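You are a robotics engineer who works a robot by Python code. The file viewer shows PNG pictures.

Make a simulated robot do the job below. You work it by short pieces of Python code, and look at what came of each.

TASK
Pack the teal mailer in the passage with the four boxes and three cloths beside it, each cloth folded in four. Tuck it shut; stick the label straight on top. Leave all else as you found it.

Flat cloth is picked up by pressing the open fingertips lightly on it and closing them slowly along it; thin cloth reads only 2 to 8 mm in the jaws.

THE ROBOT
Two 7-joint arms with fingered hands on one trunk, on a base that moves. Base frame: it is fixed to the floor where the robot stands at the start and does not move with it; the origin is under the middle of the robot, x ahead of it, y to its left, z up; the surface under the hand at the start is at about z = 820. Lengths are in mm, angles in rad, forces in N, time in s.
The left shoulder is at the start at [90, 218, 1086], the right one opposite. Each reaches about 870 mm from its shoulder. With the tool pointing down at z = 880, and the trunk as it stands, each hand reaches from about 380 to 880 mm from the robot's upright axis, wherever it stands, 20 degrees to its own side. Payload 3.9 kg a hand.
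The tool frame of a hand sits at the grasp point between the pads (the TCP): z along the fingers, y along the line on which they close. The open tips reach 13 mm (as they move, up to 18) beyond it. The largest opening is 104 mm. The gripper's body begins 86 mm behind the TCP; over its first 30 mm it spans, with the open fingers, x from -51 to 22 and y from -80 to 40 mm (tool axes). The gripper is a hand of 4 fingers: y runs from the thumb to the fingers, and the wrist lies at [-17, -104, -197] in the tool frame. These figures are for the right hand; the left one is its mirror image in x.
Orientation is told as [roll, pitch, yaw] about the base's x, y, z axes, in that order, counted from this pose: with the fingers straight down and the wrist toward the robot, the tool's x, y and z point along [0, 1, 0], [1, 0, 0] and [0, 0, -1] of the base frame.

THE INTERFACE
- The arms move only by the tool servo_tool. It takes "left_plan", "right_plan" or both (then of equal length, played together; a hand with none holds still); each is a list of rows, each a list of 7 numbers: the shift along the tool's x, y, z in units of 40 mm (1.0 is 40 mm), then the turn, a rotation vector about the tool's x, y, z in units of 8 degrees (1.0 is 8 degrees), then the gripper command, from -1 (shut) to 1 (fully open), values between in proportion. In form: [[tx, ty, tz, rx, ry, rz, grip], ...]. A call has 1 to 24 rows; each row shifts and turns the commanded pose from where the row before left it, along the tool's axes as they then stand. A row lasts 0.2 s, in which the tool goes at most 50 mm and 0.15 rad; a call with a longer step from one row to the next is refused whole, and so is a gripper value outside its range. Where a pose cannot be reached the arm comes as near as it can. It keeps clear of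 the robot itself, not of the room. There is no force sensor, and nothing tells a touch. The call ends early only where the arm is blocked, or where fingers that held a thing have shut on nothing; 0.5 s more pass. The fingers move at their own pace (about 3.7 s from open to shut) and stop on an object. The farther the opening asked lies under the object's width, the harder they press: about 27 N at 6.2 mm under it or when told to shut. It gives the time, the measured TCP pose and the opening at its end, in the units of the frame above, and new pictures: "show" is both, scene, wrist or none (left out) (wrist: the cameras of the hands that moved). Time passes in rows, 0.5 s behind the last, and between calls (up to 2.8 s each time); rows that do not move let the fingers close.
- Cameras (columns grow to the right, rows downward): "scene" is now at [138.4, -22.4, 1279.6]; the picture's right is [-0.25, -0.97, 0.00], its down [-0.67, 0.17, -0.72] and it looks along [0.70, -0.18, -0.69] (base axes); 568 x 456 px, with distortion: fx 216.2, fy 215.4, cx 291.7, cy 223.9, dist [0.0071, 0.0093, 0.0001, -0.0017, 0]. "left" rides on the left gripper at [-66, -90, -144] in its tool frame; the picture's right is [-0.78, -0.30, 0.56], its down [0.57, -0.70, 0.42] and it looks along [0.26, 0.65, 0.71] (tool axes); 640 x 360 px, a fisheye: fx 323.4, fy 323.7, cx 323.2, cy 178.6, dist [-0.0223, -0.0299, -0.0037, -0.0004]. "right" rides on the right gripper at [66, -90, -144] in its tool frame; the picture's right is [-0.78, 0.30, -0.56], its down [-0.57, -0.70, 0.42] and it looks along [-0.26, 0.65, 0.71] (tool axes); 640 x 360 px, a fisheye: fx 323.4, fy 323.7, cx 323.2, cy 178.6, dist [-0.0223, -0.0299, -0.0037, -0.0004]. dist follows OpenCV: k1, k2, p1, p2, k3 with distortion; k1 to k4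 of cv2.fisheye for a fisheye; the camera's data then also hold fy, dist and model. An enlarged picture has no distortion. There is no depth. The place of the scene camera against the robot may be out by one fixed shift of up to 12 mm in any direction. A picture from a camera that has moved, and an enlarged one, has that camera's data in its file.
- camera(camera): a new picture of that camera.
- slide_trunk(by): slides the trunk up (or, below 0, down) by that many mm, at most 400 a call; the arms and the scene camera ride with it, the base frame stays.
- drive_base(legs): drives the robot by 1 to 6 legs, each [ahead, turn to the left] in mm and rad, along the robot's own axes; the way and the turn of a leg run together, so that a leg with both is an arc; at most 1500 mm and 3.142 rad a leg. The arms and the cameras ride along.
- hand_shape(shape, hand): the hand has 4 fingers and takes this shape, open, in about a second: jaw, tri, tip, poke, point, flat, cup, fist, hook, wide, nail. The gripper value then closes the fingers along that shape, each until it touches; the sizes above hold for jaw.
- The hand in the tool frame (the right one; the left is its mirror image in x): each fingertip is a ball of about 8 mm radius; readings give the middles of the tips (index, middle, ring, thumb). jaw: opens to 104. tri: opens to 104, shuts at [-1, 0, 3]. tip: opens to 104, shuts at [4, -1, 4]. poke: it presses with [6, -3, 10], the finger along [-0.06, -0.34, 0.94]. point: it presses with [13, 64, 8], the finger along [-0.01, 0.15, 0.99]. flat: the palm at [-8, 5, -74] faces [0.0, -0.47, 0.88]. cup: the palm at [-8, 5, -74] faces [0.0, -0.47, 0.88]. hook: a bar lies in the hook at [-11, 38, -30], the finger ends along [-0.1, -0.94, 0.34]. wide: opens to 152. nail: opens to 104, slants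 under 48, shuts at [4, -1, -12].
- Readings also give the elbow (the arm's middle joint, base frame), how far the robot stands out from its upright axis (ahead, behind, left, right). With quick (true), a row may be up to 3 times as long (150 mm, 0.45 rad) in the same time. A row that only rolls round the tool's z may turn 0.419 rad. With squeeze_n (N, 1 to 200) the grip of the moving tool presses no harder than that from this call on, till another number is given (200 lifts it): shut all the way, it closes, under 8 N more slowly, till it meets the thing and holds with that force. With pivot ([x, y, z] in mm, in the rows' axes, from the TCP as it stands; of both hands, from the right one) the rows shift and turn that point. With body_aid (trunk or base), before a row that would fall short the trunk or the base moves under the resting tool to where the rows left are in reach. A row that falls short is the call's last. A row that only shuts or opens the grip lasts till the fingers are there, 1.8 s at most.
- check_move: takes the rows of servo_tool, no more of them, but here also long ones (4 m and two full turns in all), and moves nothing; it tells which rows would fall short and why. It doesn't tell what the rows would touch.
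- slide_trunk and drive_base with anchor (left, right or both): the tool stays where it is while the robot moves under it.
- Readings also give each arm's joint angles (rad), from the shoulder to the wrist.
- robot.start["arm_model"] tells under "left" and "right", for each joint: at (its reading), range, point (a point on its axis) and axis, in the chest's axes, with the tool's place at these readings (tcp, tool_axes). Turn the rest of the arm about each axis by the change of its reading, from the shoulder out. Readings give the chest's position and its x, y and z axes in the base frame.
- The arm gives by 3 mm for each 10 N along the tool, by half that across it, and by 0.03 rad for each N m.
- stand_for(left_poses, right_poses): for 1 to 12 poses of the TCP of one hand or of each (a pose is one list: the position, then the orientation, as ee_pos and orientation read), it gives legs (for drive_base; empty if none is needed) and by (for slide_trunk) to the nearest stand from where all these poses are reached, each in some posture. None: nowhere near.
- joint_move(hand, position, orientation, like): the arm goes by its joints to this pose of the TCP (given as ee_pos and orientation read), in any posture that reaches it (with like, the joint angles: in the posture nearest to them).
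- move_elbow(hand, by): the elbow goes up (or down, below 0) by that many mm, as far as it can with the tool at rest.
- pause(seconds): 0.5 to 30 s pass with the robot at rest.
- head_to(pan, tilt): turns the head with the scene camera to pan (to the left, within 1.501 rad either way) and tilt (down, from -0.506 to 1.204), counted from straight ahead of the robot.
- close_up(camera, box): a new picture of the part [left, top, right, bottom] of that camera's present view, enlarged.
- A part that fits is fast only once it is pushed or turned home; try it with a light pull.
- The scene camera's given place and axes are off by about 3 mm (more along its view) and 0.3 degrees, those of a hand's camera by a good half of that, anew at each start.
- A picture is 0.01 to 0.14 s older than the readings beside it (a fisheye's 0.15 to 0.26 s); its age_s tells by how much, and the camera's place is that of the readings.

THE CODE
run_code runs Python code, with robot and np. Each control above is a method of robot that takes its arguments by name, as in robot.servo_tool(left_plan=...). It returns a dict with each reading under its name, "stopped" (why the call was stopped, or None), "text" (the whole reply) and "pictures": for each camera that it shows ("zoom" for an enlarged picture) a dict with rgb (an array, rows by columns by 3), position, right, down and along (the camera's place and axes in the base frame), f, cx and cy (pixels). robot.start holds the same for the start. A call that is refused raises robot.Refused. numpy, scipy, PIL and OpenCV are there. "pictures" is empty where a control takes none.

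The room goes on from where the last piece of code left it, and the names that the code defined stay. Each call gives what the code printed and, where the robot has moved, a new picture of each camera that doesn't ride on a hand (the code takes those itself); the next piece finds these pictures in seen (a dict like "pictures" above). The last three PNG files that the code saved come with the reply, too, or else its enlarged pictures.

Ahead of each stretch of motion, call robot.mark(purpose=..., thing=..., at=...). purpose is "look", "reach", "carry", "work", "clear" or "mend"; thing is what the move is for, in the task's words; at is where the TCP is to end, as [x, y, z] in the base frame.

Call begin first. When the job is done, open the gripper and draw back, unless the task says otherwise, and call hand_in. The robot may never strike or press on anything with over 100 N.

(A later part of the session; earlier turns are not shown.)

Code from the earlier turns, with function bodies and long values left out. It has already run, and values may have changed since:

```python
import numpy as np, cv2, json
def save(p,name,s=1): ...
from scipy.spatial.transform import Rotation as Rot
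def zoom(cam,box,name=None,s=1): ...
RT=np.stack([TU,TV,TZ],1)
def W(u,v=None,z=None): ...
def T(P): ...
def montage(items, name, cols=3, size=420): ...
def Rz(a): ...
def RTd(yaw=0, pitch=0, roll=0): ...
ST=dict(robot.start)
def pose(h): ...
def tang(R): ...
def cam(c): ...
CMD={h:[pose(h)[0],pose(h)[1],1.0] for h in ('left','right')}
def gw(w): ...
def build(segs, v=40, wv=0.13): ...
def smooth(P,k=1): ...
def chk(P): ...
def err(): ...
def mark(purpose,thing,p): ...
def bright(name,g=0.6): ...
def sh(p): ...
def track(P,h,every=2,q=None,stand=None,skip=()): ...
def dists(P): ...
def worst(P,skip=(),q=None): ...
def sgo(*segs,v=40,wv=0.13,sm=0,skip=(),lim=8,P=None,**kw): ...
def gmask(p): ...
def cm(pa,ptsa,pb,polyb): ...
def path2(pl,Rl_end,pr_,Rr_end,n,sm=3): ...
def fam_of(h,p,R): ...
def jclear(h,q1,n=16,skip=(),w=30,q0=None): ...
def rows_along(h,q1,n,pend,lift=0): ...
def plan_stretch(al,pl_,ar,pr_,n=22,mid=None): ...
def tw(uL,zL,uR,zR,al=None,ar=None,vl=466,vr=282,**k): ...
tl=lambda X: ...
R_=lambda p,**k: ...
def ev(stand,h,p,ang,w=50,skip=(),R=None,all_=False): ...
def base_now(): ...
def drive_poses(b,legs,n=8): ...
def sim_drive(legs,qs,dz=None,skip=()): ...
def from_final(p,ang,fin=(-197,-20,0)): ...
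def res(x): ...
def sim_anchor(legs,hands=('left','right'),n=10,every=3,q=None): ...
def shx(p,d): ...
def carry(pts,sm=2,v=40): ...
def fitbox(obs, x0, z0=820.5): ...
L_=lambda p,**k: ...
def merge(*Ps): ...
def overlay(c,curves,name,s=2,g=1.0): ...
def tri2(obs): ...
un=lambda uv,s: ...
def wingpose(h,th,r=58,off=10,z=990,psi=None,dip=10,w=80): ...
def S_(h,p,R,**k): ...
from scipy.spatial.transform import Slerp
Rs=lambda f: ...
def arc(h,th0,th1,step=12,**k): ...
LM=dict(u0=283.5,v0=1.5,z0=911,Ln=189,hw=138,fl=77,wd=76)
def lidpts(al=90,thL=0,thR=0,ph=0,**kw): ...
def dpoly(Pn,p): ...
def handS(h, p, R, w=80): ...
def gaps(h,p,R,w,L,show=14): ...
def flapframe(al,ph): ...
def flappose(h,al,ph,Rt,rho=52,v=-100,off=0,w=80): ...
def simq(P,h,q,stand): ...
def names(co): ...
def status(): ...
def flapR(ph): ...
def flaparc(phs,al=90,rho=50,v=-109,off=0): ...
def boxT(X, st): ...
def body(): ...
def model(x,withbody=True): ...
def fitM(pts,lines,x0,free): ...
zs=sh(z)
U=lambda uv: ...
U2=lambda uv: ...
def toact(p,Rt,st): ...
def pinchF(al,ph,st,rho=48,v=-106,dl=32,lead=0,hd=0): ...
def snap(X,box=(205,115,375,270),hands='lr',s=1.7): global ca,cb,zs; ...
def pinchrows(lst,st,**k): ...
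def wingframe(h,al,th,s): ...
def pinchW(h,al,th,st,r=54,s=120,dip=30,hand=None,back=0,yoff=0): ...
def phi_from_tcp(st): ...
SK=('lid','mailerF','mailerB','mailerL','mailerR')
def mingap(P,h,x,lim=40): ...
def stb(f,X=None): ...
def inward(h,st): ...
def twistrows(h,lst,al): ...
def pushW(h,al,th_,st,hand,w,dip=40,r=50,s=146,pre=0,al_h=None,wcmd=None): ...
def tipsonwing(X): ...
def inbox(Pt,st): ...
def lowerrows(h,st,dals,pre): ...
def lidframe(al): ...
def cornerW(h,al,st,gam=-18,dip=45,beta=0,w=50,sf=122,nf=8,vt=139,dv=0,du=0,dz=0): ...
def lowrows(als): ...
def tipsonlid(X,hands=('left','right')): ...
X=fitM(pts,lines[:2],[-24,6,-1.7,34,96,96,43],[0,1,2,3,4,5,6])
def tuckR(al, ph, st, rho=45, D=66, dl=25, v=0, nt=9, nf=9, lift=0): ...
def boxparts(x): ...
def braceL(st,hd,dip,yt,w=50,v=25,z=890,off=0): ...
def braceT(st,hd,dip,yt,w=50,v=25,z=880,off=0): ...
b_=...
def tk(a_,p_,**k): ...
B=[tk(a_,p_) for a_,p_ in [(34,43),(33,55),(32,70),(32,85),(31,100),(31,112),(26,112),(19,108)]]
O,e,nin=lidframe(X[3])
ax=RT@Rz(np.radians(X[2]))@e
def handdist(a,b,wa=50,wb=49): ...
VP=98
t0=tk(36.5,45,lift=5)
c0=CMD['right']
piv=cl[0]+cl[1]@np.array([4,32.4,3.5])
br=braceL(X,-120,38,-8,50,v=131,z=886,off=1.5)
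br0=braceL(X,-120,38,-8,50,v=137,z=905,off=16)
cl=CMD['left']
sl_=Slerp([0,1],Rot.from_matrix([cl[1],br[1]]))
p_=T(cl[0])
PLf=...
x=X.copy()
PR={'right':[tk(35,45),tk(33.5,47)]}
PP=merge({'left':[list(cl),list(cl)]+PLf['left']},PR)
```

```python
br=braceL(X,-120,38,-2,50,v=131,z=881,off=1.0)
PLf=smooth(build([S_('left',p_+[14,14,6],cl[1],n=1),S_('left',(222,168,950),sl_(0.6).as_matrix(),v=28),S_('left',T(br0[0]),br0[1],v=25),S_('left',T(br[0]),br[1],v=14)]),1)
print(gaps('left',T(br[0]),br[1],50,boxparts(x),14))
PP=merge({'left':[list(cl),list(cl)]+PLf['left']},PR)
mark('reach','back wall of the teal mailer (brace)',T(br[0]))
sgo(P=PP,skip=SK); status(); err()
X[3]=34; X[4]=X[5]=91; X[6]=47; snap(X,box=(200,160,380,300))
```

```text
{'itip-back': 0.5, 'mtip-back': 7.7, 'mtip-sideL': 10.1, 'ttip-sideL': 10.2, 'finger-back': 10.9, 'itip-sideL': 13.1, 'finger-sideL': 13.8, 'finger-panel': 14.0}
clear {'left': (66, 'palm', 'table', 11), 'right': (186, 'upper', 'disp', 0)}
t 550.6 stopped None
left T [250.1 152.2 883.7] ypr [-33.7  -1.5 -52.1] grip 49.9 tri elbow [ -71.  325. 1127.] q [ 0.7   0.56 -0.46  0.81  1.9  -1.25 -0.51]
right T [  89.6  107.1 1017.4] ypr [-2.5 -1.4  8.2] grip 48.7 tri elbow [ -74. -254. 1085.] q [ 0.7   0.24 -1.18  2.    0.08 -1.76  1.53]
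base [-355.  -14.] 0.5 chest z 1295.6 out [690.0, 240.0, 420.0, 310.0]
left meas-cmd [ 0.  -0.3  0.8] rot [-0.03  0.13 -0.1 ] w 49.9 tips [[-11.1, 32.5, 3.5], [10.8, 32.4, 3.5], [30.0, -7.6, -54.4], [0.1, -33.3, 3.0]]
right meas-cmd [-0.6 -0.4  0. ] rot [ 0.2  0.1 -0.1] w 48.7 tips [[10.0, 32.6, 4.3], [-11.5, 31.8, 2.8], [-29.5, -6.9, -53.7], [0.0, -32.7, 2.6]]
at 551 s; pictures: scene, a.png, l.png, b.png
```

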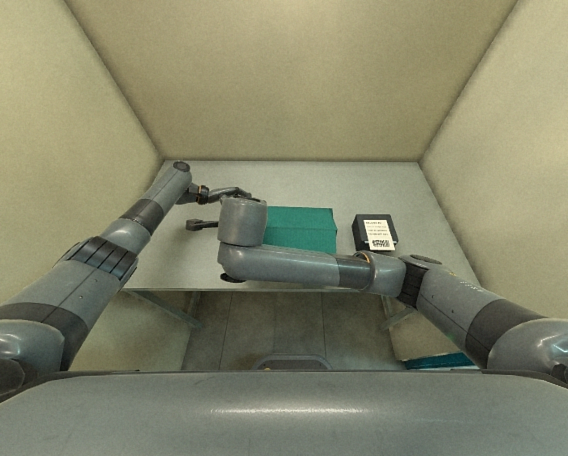

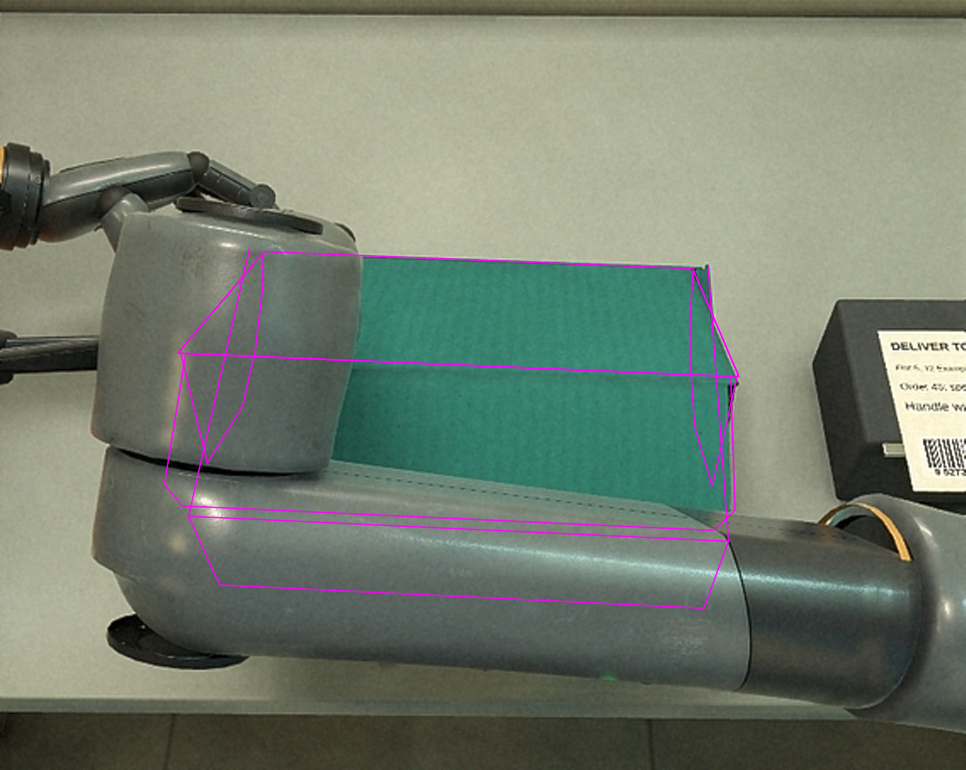

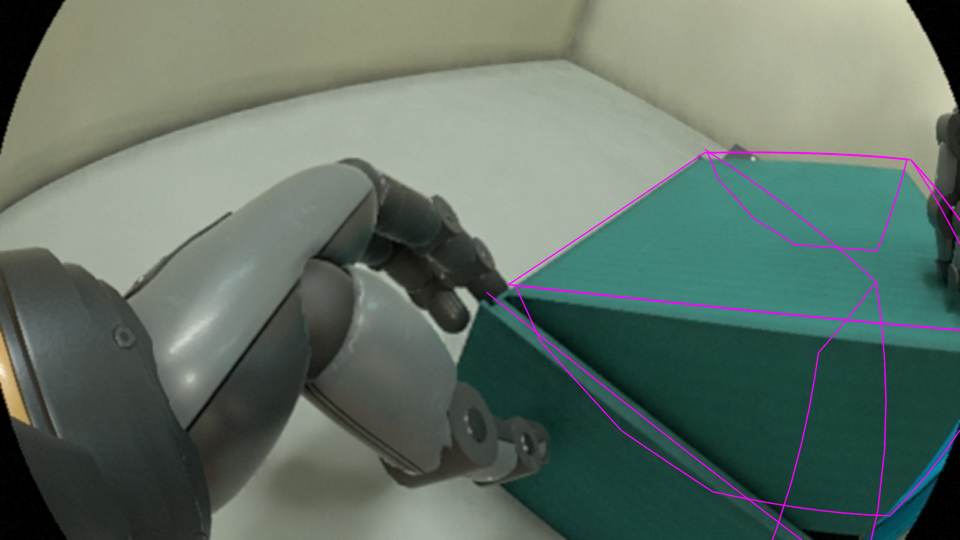

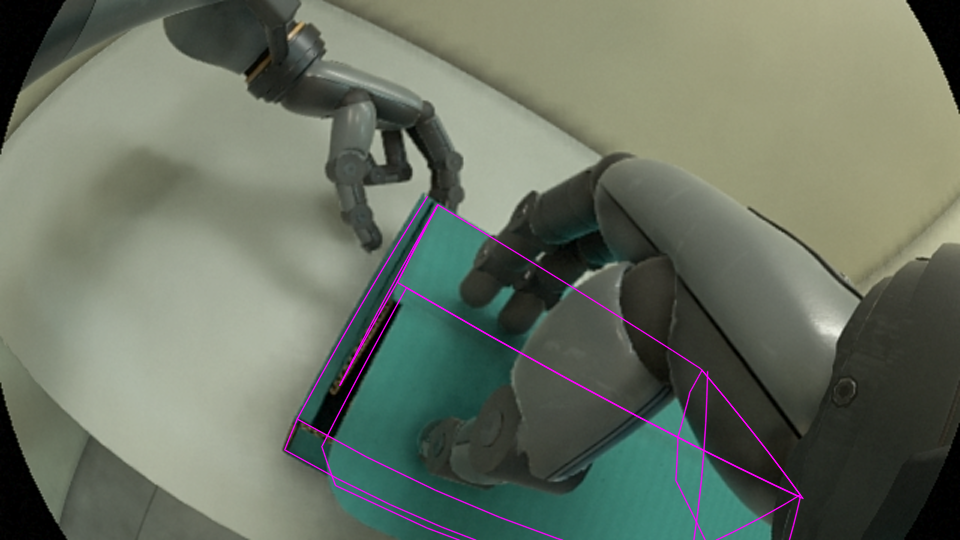

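```python
PT={'right':[tk(a_,p_) for a_,p_ in [(33.8,55),(34,65),(34,76),(34,87),(34,97),(34,106),(34,113)]]}
mark('work','front flap of the teal mailer',T(PT['right'][-1][0]))
sgo(P=PT,skip=SK); status(); err()
X[3]=33; X[6]=105; snap(X,box=(200,160,380,300))
```

```text
clear {'right': (185, 'fore', 'disp', 6)}
t 552.5 stopped None
left T [250.8 152.9 884.1] ypr [-33.3  -1.6 -52.1] grip 52.1 tri elbow [ -71.  326. 1127.] q [ 0.7   0.56 -0.46  0.82  1.9  -1.25 -0.5 ]
right T [112.8 107.  991.4] ypr [ -2.2 -22.9   8.1] grip 50.9 tri elbow [ -72. -274. 1089.] q [ 0.73  0.32 -1.43  1.9  -0.31 -1.6   1.71]
base [-355.  -14.] 0.5 chest z 1295.1 out [690.0, 240.0, 420.0, 310.0]
left meas-cmd [0.6 0.4 1.2] rot [-0.1   0.03  0.35] w 52.1 tips [[-9.6, 35.7, 4.4], [10.8, 32.4, 3.5], [30.0, -7.6, -54.4], [0.1, -33.3, 3.0]]
right meas-cmd [-3.   0.5  1.4] rot [0.07 0.02 0.21] w 50.9 tips [[10.0, 32.6, 4.3], [-11.5, 31.8, 2.8], [-29.5, -6.9, -53.7], [0.4, -35.2, 3.4]]
at 553 s; pictures: scene, a.png, l.png, b.png
```

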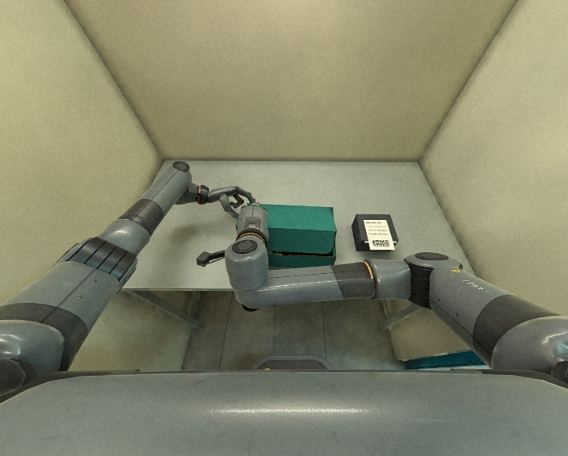

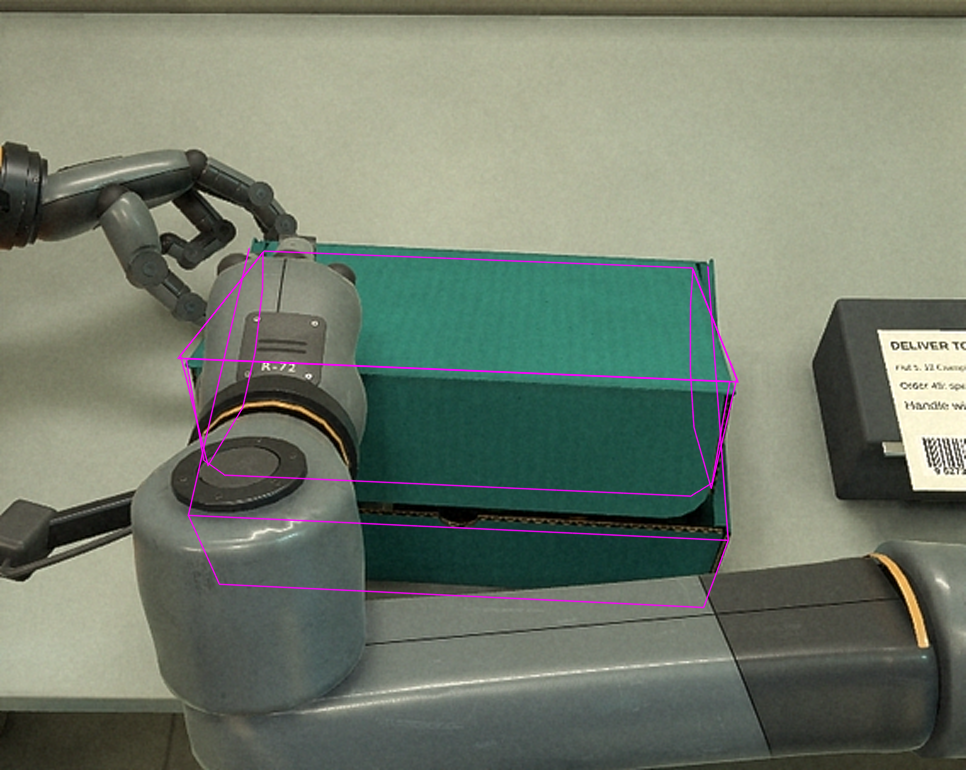

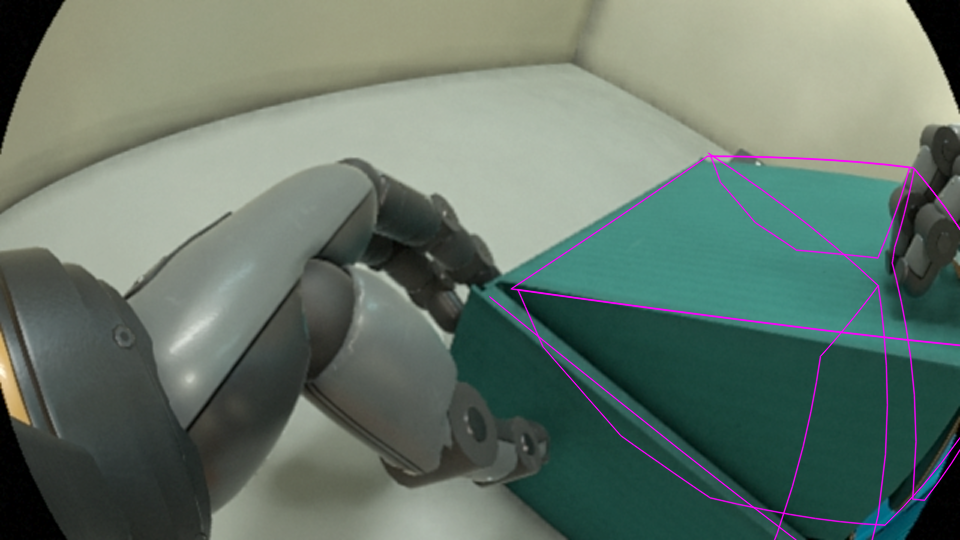

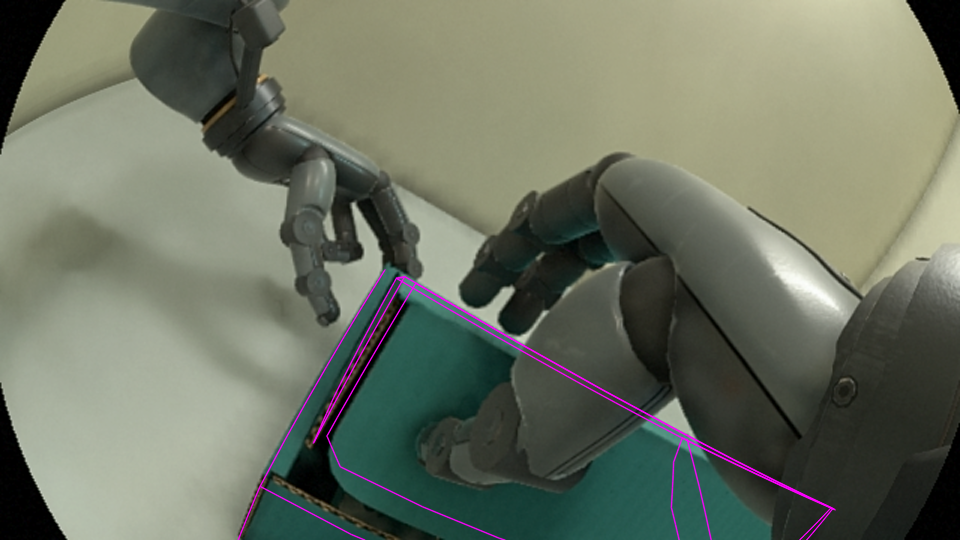

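```python
MM=montage([('scene',326,252,16),('right',225,310,50)],'b.png',2,640); bright('b.png',0.7)
pts=[(zs,('rim',2),U((727,531))),(zs,('rim',3),U((712,262))),(zs,('rim',0),U((253,241))),(zs,('panel',2),U((735,392))),(zs,('panel',1),U((185,367))),(zs,('panel',3),U((696,263))),(cb,('rim',1),U2((265,474))),(cb,('L',4),U2((308,446)))]
lines=[(zs,('F',2,3),U((400,504))),(zs,('F',2,3),U((670,516))),(cb,('F',2,3),U2((370,502))),(zs,('rim',1,2),U((380,512)))]
X=fitM(pts,lines,[-21,5,-2.4,30,91,91,98],[0,1,2,3,6]); tipsonlid(X,('right',))
def flaptip(X): Q,d,n=flapframe(X[3],X[6]); t=Q+LM['fl']*d; return 'tip u %.1f (wall inner 94.5) z above rim %.1f'%(t[0],t[2]-911)
print(flaptip(X))
Q,d,n=flapframe(X[3],X[6]); P_,R__=pose('right'); x=inbox(T(P_+R__@np.array(ST['right_fingertips'][3])),X)-Q; print('thumb rho %.1f n %.1f'%(x@d,x@n))
```

```text
fit [-22.2   4.7  -3.   29.4  91.   91.   98.3] res [-0.2  1.1 -1.2 -0.3 -0.1 -0.4 -0.4  2.  -1.3  0.7 -0.9 -0.  -0.2 -0.1
  2.3 -0.8  2.6  1.4 -1.4 -1. ]
right i s 151.3 d -18.5 v 108.8 z 90.5
right m s 150.3 d -17.1 v 87.3 z 88.7
right t s 192.2 d 35.4 v 98.4 z 63.6
tip u 91.1 (wall inner 94.5) z above rim 21.1
thumb rho 34.6 n 8.3
at 553 s; pictures: b.png
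```

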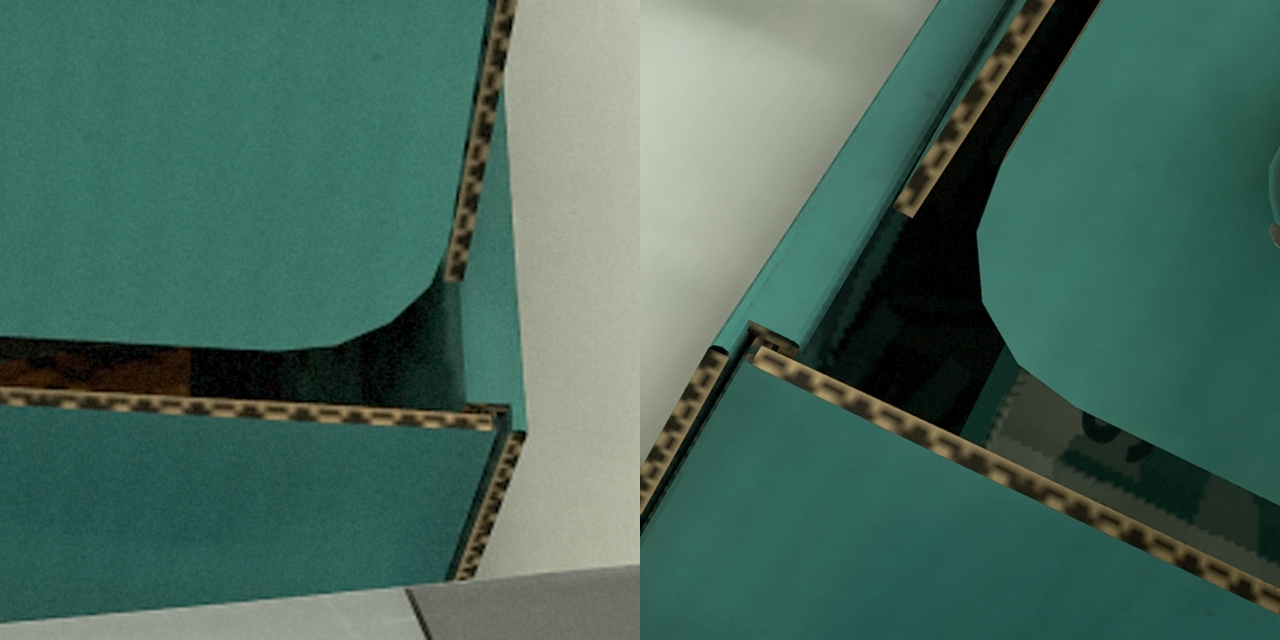

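```python
def tk2(a_,p_,rho=37,comp=5.5,nf=8):
    c=tuckR(a_,p_,X,rho=rho,dl=8,v=VP,nt=8,nf=nf); c[0]=c[0]+RT@Rz(np.radians(X[2]))@np.array([comp,0,-1.4]); return c
PT={'right':[tk2(29.5,103,35.5,nf=12),tk2(29,108,36.5,5.8,nf=9),tk2(28,111,37,6)]}
print(T(CMD['right'][0]).round(1),[(T(p[0]).round(1).tolist(),tang(p[1]).round(0)[1]) for p in PT['right']])
print(gaps('right',T(PT['right'][-1][0])-[4,0,-1.4],PT['right'][-1][1],49,boxparts([*X[:3],28,91,91,111]),10))
sgo(P=PT,skip=SK); status(); err()
X[3]=28; X[6]=110; snap(X,box=(200,160,380,300),hands='r')
```

```text
[115.8 106.5 990. ] [([120.2, 106.3, 985.0], np.float64(-20.0)), ([123.1, 106.2, 979.9], np.float64(-18.0)), ([124.1, 106.1, 975.6], np.float64(-18.0))]
{'ttip-F': -4.4, 'mtip-panel': -0.9, 'itip-panel': 1.2, 'thumb-F': 6.1}
clear {'right': (182, 'fore', 'disp', 2)}
t 554.3 stopped None
left T [252.5 152.1 884.7] ypr [-33.1  -1.6 -52.1] grip 50.6 tri elbow [ -71.  326. 1127.] q [ 0.7   0.56 -0.46  0.82  1.9  -1.24 -0.5 ]
right T [120.9 106.7 977.9] ypr [ -3.  -17.4   8.1] grip 48.7 tri elbow [ -73. -271. 1087.] q [ 0.72  0.3  -1.38  1.86 -0.22 -1.57  1.68]
base [-355.  -14.] 0.5 chest z 1295.2 out [690.0, 240.0, 420.0, 310.0]
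left meas-cmd [ 2.4 -0.4  1.8] rot [-0.1   0.03  0.53] w 50.6 tips [[-10.3, 33.5, 3.3], [10.8, 32.4, 3.5], [30.0, -7.6, -54.4], [0.1, -33.3, 3.0]]
right meas-cmd [-3.2  0.6  2.3] rot [ 0.09  0.2  -0.04] w 48.7 tips [[10.0, 32.6, 4.3], [-10.4, 32.7, 3.7], [-29.5, -6.9, -53.7], [0.2, -32.5, 3.8]]
at 554 s; pictures: scene, a.png, b.png
```

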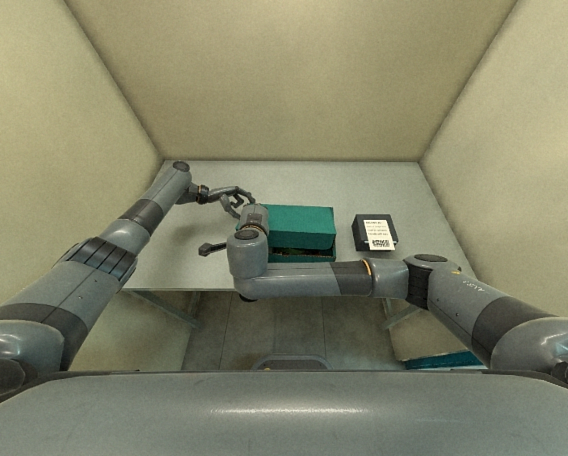

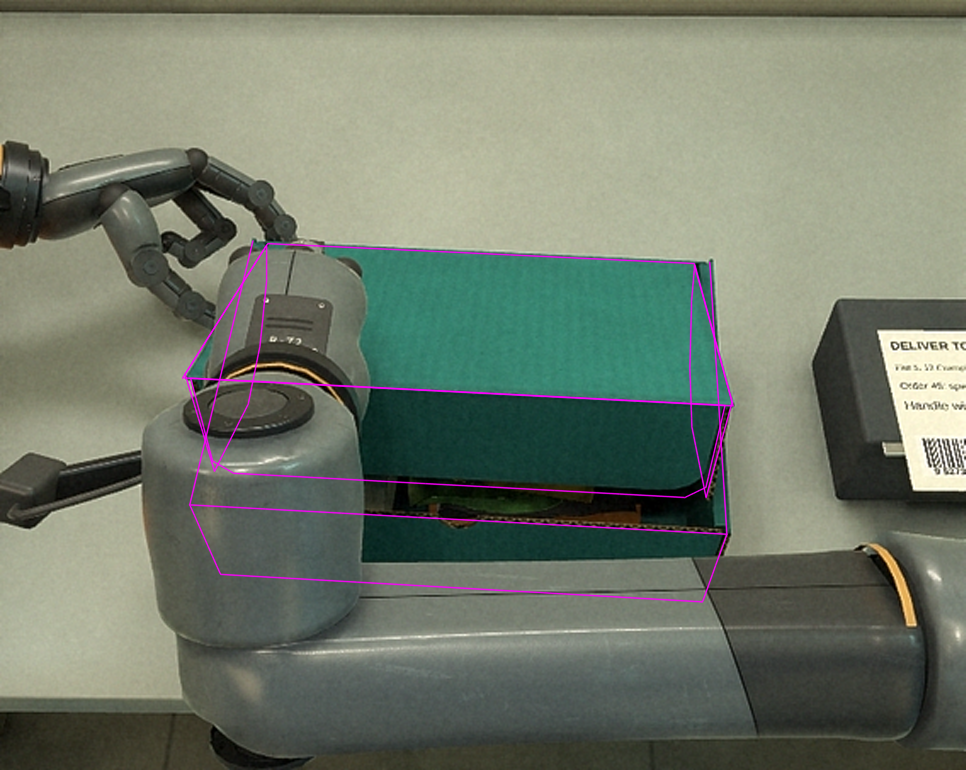

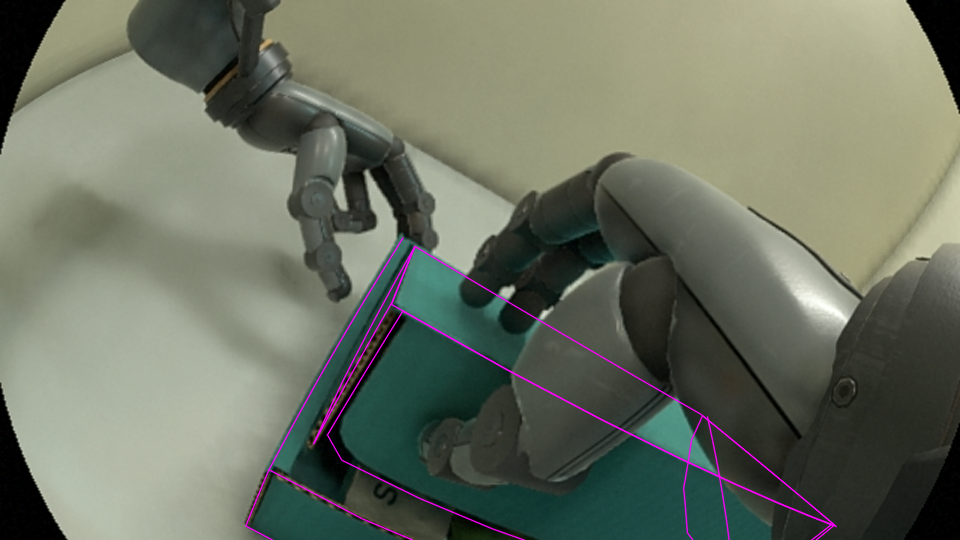

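```python
PT={'right':[tk2(25.5,109.5,37,5.5),tk2(22,107,37,5),tk2(19,104,37,4.5),tk2(16,101,36,4)]}
print(gaps('right',T(PT['right'][-1][0])-[2,0,-1.4],PT['right'][-1][1],49,boxparts([*X[:3],16,91,91,101]),10))
mark('work','front flap of the teal mailer',T(PT['right'][-1][0]))
sgo(P=PT,skip=SK); status(); err()
X[3]=16.5; X[6]=102; snap(X,box=(200,160,380,300),hands='r')
```

```text
{'ttip-F': -4.3, 'mtip-panel': -1.3, 'itip-panel': 0.8, 'thumb-F': 7.6, 'ttip-frontw': 7.9}
clear {'right': (161, 'flange', 'table', 3)}
t 555.6 stopped None
left T [251.7 151.8 884.5] ypr [-33.2  -1.6 -52.1] grip 49.2 tri elbow [ -71.  326. 1127.] q [ 0.7   0.56 -0.46  0.82  1.9  -1.25 -0.5 ]
right T [104.1 107.7 946.7] ypr [ -2.9 -28.8   8.3] grip 49.7 tri elbow [ -84. -273. 1079.] q [ 0.69  0.3  -1.56  1.77 -0.49 -1.56  1.85]
base [-355.  -14.] 0.5 chest z 1296.0 out [690.0, 240.0, 420.0, 320.0]
left meas-cmd [ 1.6 -0.7  1.6] rot [-0.1   0.03  0.41] w 49.2 tips [[-10.6, 29.7, 3.9], [10.8, 32.4, 3.5], [30.0, -7.6, -54.4], [0.1, -33.3, 3.0]]
right meas-cmd [-1.4  0.6  1.3] rot [0.28 0.14 0.2 ] w 49.7 tips [[10.0, 32.6, 4.3], [-10.4, 33.4, 3.8], [-29.5, -6.9, -53.7], [0.2, -32.5, 3.8]]
at 556 s; pictures: scene, a.png, b.png
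```

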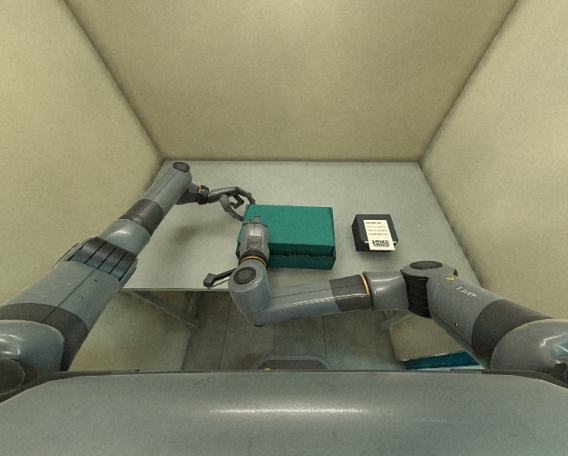

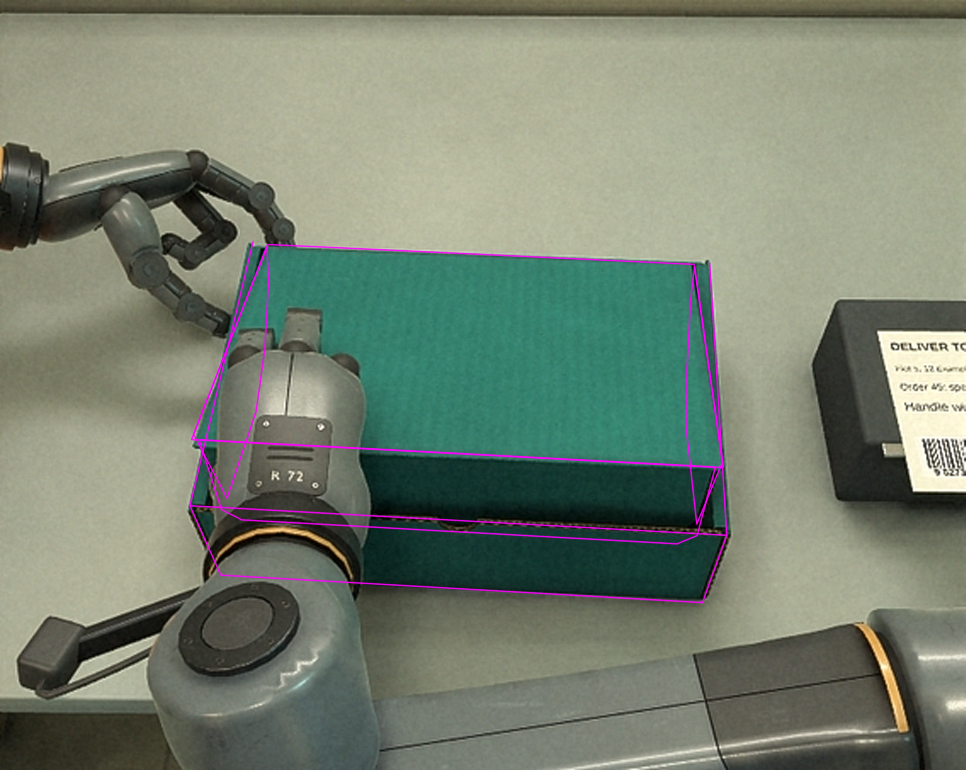

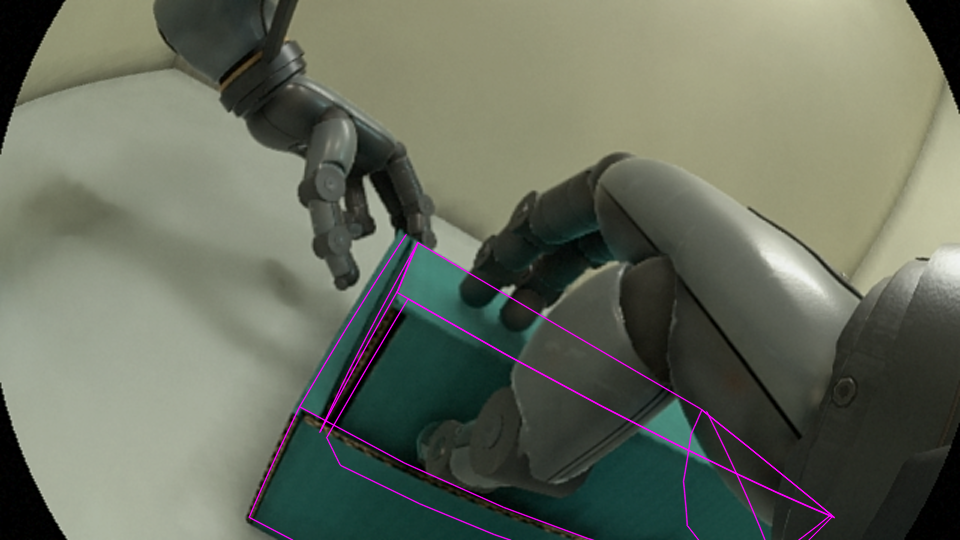

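```python
def pressR(al,pitch,sf,v=VP,st=None,nf=8,dl=8,w=49):
    st=X if st is None else st
    O,e,nin=lidframe(al); Rt=RT.T@RTd(0,pitch,dl); fs=[Rt@np.array([x,w/2+8,4]) for x in (10.2,-11)]; f=max(fs,key=lambda f:f@nin)
    p=O+sf*e-nf*nin-f; p[1]=v-np.mean(fs,0)[1]+LM['v0']
    p,R=toact(p,Rt,st); return [W(*p),R,gw(w)]
X[3]=15.8; tipsonlid(X,('right',))
PT={'right':[pressR(15.5,-23,146),pressR(14.5,-16,146.5),pressR(11,-12,147),pressR(7,-10,147),pressR(3,-9,147),pressR(0,-9,147),pressR(-1.5,-9,147)]}
print(T(CMD['right'][0]).round(1),[T(p[0]).round(0).tolist() for p in PT['right']])
for p,a_ in zip(PT['right'],(15.5,14.5,11,7,3,0,-1.5)): print({k:v for k,v in gaps('right',T(p[0]),p[1],49,boxparts([*X[:3],a_,91,91,90+a_*0.6]),10).items() if k[0] in 'tr'})
mark('work','lid of the teal mailer',T(PT['right'][-1][0]))
sgo(P=PT,skip=SK); status(); err()
X[3]=0; X[6]=90; snap(X,box=(200,160,380,300))
```

```text
right i s 140.7 d -11.0 v 108.7 z 49.0
right m s 138.4 d -9.9 v 88.4 z 47.2
right t s 186.4 d 35.3 v 98.9 z 16.8
[105.5 107.1 945.4] [[96.0, 108.0, 950.0], [94.0, 108.0, 952.0], [91.0, 108.0, 946.0], [89.0, 108.0, 937.0], [87.0, 108.0, 927.0], [87.0, 108.0, 919.0], [86.0, 108.0, 915.0]]
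{'ttip-F': 4.7}
{'ttip-F': 8.6}
{}
{}
{}
{}
{}
clear {'right': (148, 'palm', 'table', 6)}
t 557.8 stopped None
left T [249.1 152.  883.7] ypr [-33.5  -1.6 -52.1] grip 49.9 tri elbow [ -72.  326. 1127.] q [ 0.69  0.56 -0.46  0.82  1.9  -1.25 -0.5 ]
right T [ 85.6 108.9 917.5] ypr [-3.1 -9.4  8.3] grip 48.0 tri elbow [ -96. -272. 1069.] q [ 0.63  0.29 -1.42  1.82 -0.18 -1.52  1.72]
base [-355.  -14.] 0.5 chest z 1295.5 out [690.0, 240.0, 420.0, 310.0]
left meas-cmd [-1.1 -0.5  0.8] rot [-0.1   0.03  0.12] w 49.9 tips [[-9.8, 32.1, 4.3], [10.8, 32.4, 3.5], [30.0, -7.6, -54.4], [0.1, -33.3, 3.0]]
right meas-cmd [-0.7  0.6  2. ] rot [ 0.28 -0.41 -0.13] w 48.0 tips [[10.0, 32.6, 4.3], [-10.8, 29.5, 3.6], [-29.5, -6.9, -53.7], [0.2, -32.5, 3.8]]
at 558 s; pictures: scene, a.png, l.png, b.png
```

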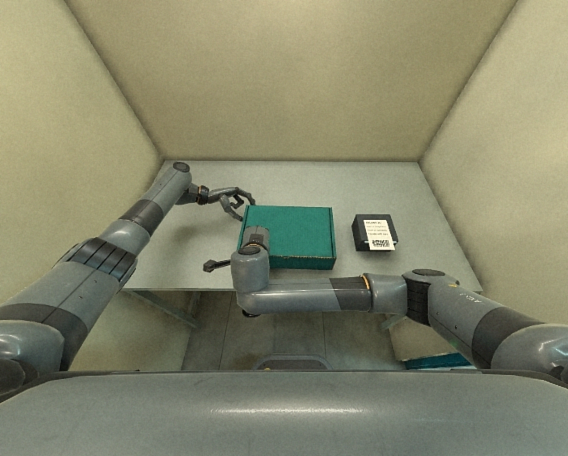

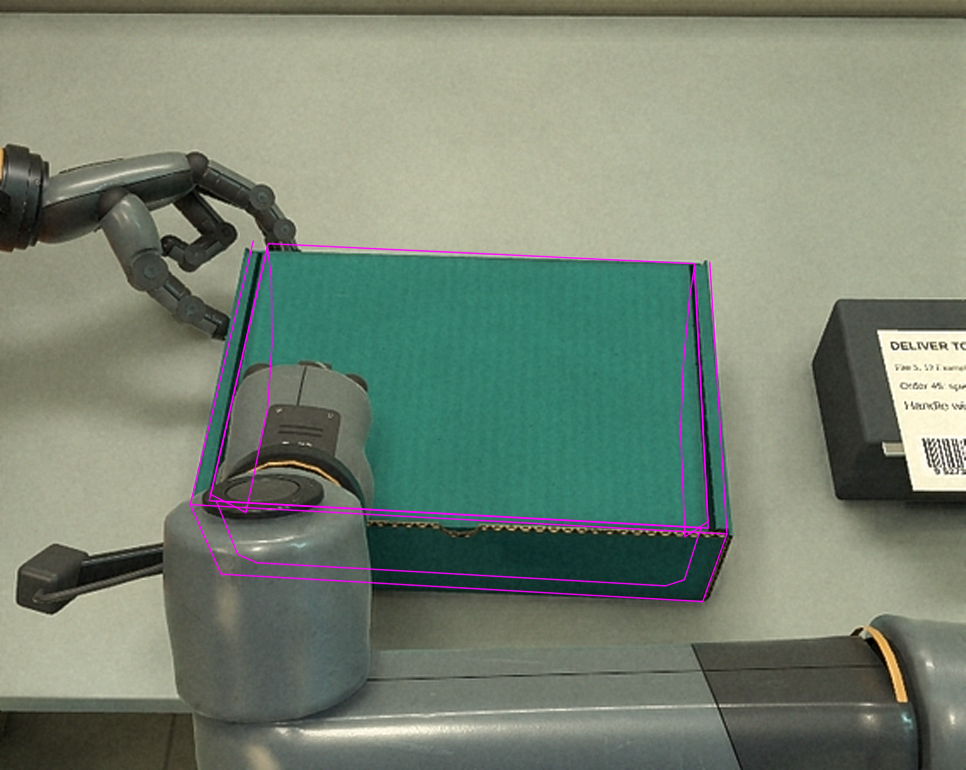

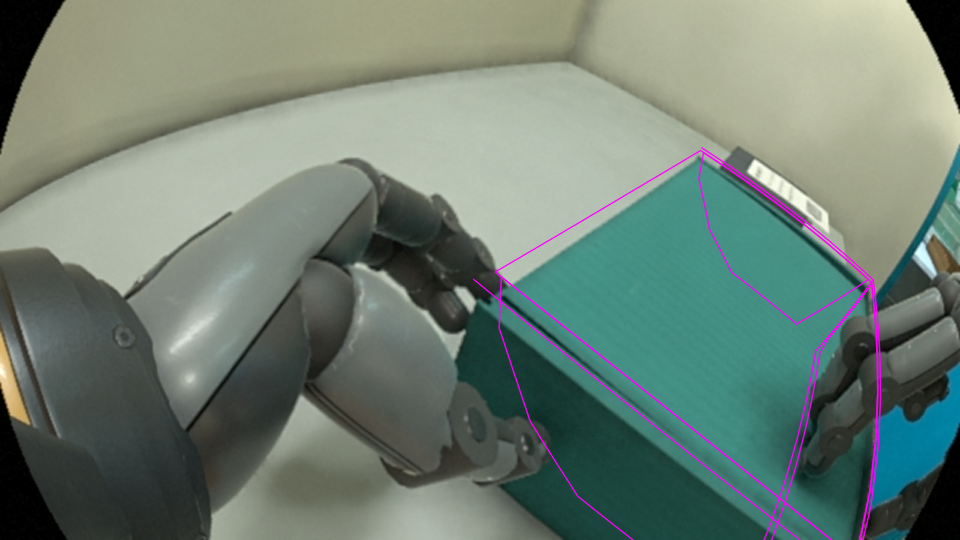

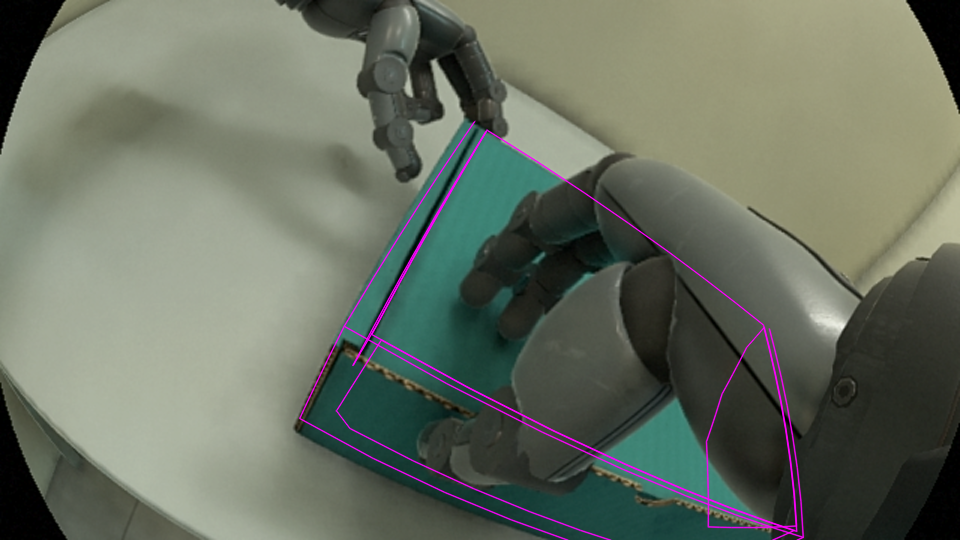

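```python
zl=sh(zoom('scene',(345,205,410,262),'a.png',1.7))
for yaw,pit in ((0,-65),(0,-58),(15,-65)):
    R=RTd(yaw,pit,0); pg=np.array([109,-290,894.])-RT.T@R@np.array([0,0,3.5]); pre=pg-RT.T@R@np.array([0,0,55.])
    c0=CMD['right']; sl_=Slerp([0,1],Rot.from_matrix([c0[1],R])); p_=T(c0[0])
    PR=smooth(build([S_('right',p_+[-4,-6,28],c0[1],v=15),S_('right',(60,-40,975),sl_(0.3).as_matrix(),w=40),S_('right',(45,-220,955),sl_(0.85).as_matrix()),S_('right',pre,R),S_('right',pg,R,v=20)]),1)
    print(yaw,pit); q=track(PR,'right',4,skip=SK)
```

```text
0 -65
r 0  tcp [ 84 105 929] wr [ -51   68 1103] el [ -95 -274 1071] m 0.45 j 6 q4 1.9 (162, 'palm', 'table')
r 4  tcp [ 66  -4 967] wr [-105  -35 1108] el [-123 -380 1093] m 0.31 j 4 q4 2.2 (160, 'upper', 'wallR')
r 8  tcp [  51 -148  963] wr [-161 -170 1029] el [-189 -483 1166] m 0.31 j 4 q4 2.2 (57, 'upper', 'wallR')
r 12  tcp [  59 -281  921] wr [-163 -298  910] el [-212 -498 1183] m 0.39 j 7 q4 1.8 (36, 'thumb', 'disp')
r 15  tcp [ 106 -290  895] wr [-116 -307  884] el [-194 -485 1166] m 0.31 j 7 q4 1.6 (-11, 'thumb', 'disp')
worst (-11, 'thumb', 'disp', 15)
0 -58
r 0  tcp [ 84 105 929] wr [ -51   68 1103] el [ -95 -274 1071] m 0.45 j 6 q4 1.9 (162, 'palm', 'table')
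r 4  tcp [ 66  -4 967] wr [-101  -35 1113] el [-123 -380 1093] m 0.3 j 4 q4 2.2 (160, 'upper', 'wallR')
r 8  tcp [  51 -148  963] wr [-155 -170 1045] el [-193 -487 1171] m 0.25 j 4 q4 2.3 (53, 'upper', 'wallR')
r 12  tcp [  61 -281  926] wr [-161 -298  942] el [-219 -508 1206] m 0.43 j 7 q4 1.9 (32, 'upper', 'wallR')
r 15  tcp [ 106 -290  896] wr [-116 -307  911] el [-201 -496 1184] m 0.36 j 7 q4 1.7 (-8, 'thumb', 'disp')
worst (-8, 'thumb', 'disp', 15)
15 -65
r 0  tcp [ 84 105 929] wr [ -51   68 1103] el [ -95 -274 1071] m 0.45 j 6 q4 1.9 (162, 'palm', 'table')
r 4  tcp [ 66  -4 967] wr [-103  -48 1107] el [-127 -392 1100] m 0.29 j 4 q4 2.2 (148, 'upper', 'wallR')
r 8  tcp [  51 -148  963] wr [-155 -206 1028] el [-203 -501 1196] m 0.31 j 4 q4 2.2 (39, 'upper', 'wallR')
r 12  tcp [  54 -276  931] wr [-158 -347  930] el [-221 -514 1222] m 0.2 j 7 q4 1.8 (26, 'upper', 'wallR')
r 16  tcp [ 106 -291  895] wr [-104 -365  884] el [-199 -495 1186] m 0.07 j 7 q4 1.5 (-11, 'thumb', 'disp')
worst (-11, 'thumb', 'disp', 16)
at 558 s; pictures: a.png
```

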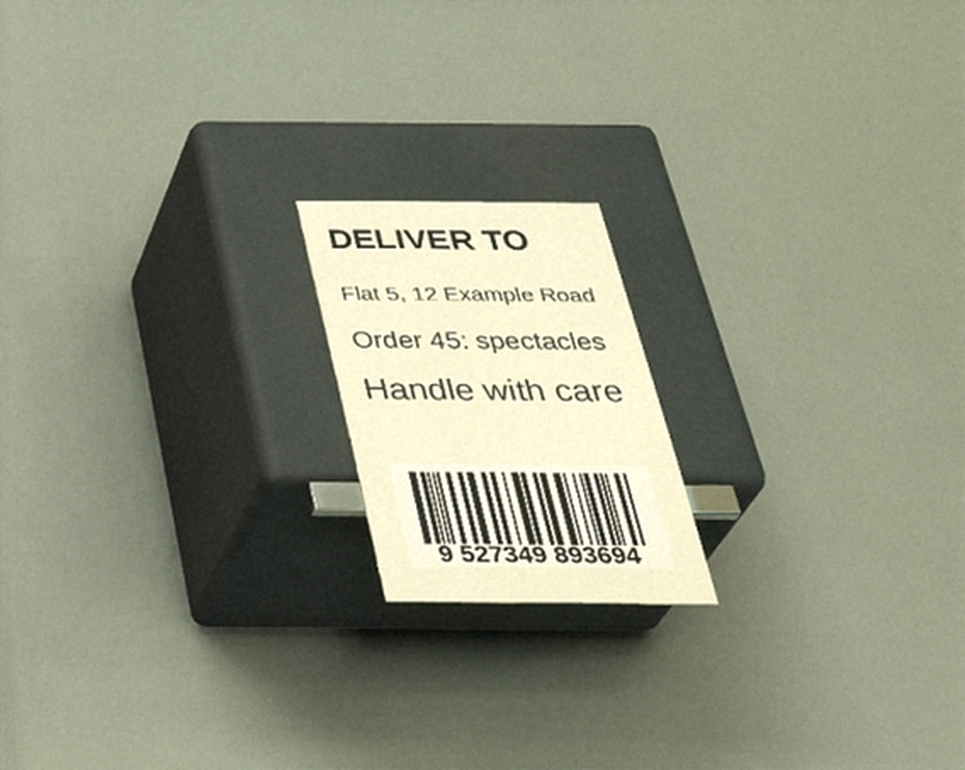

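```python
RLb=RTd(0,-67,0); pg=np.array([112.,-290,894.])-RT.T@RLb@np.array([0,-2.5,3.5]); pre=pg+np.array([-48,0,8])
c0=CMD['right']; sl_=Slerp([0,1],Rot.from_matrix([c0[1],RLb])); p_=T(c0[0])
PR=smooth(build([S_('right',p_+[-2,-4,26],c0[1],v=14),S_('right',(70,-40,972),sl_(0.3).as_matrix(),w=40),S_('right',(50,-215,945),sl_(0.85).as_matrix()),S_('right',pre,RLb,v=30)]),1)
x=X.copy(); x[3]=3; print([next(iter(gaps('right',T(p[0]),p[1],45,boxparts(x),30).items()),None) for p in PR['right']])
mark('reach','label',pg)
sgo(P=PR,skip=SK); status(); err()
snap(X,box=(215,185,410,290),hands='l'); cb=cam('right'); save(cb,'b.png',1.6)
```

```text
[('mtip-panel', -0.6), ('mtip-panel', 10.9), ('ttip-panel', 20.6), ('ttip-panel', 24.8), ('ttip-panel', 29.3), None, ('ttip-panel', 27.9), ('ttip-panel', 22.7), ('ttip-frontw', 23.5), None, None, None, None, None]
clear {'right': (31, 'finger', 'disp', 13)}
t 561.2 stopped None
left T [249.5 152.1 883.2] ypr [-33.5  -1.6 -52.1] grip 49.9 tri elbow [ -73.  324. 1124.] q [ 0.68  0.55 -0.42  0.82  1.86 -1.26 -0.5 ]
right T [  61.3 -290.2  905.3] ypr [ -0.1 -67.1   0.2] grip 41.0 tri elbow [-208. -491. 1170.] q [ 0.33  1.18 -1.66  1.66 -1.46 -1.65  2.67]
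base [-355.  -14.] 0.5 chest z 1295.6 out [690.0, 240.0, 410.0, 550.0]
left meas-cmd [-0.6 -0.3  0.3] rot [-0.1   0.03  0.12] w 49.9 tips [[-9.8, 32.1, 4.3], [10.8, 32.4, 3.5], [30.0, -7.6, -54.4], [0.1, -33.3, 3.0]]
right meas-cmd [-0.4 -0.2 -0.4] rot [ 0.09 -0.09  0.11] w 41.0 tips [[9.3, 28.0, 4.4], [-10.5, 28.0, 4.1], [-29.7, -7.1, -53.6], [0.3, -29.0, 3.0]]
at 561 s; pictures: scene, a.png, l.png, b.png
```

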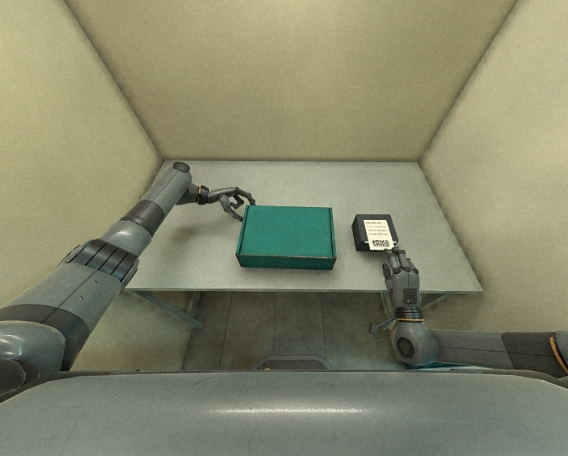

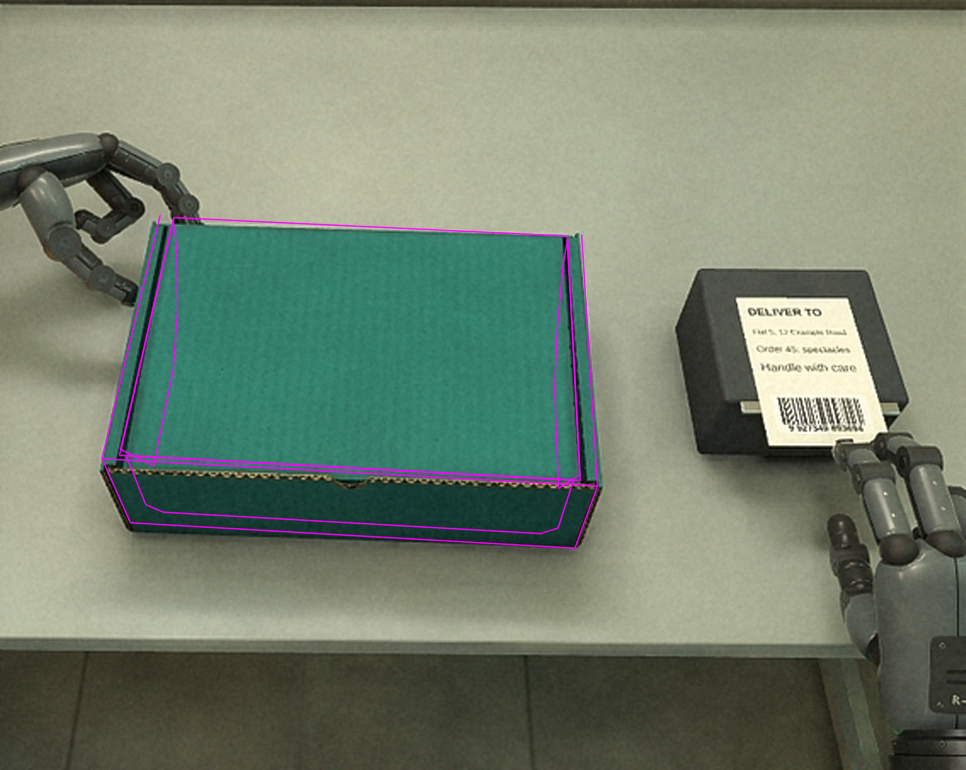

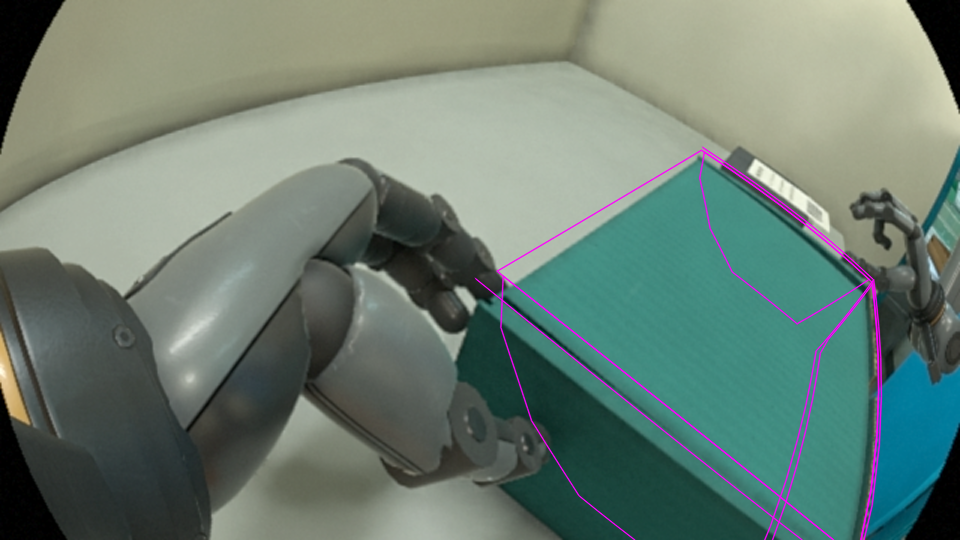

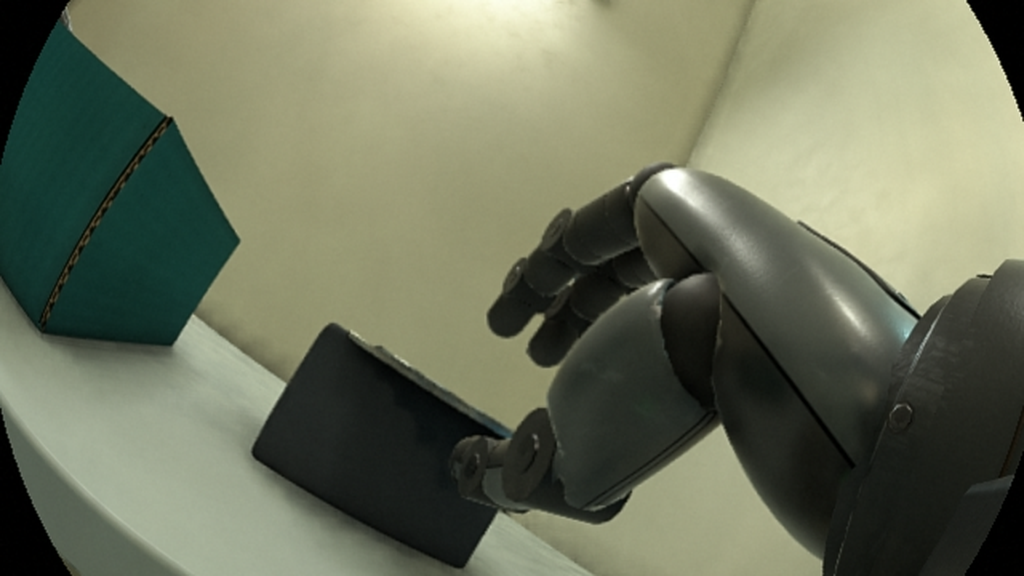

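```python
MM=montage([('right',268,238,62),('scene',379,236,26)],'b.png',2,700); bright('b.png',0.65)
```

```text
at 561 s; pictures: b.png
```

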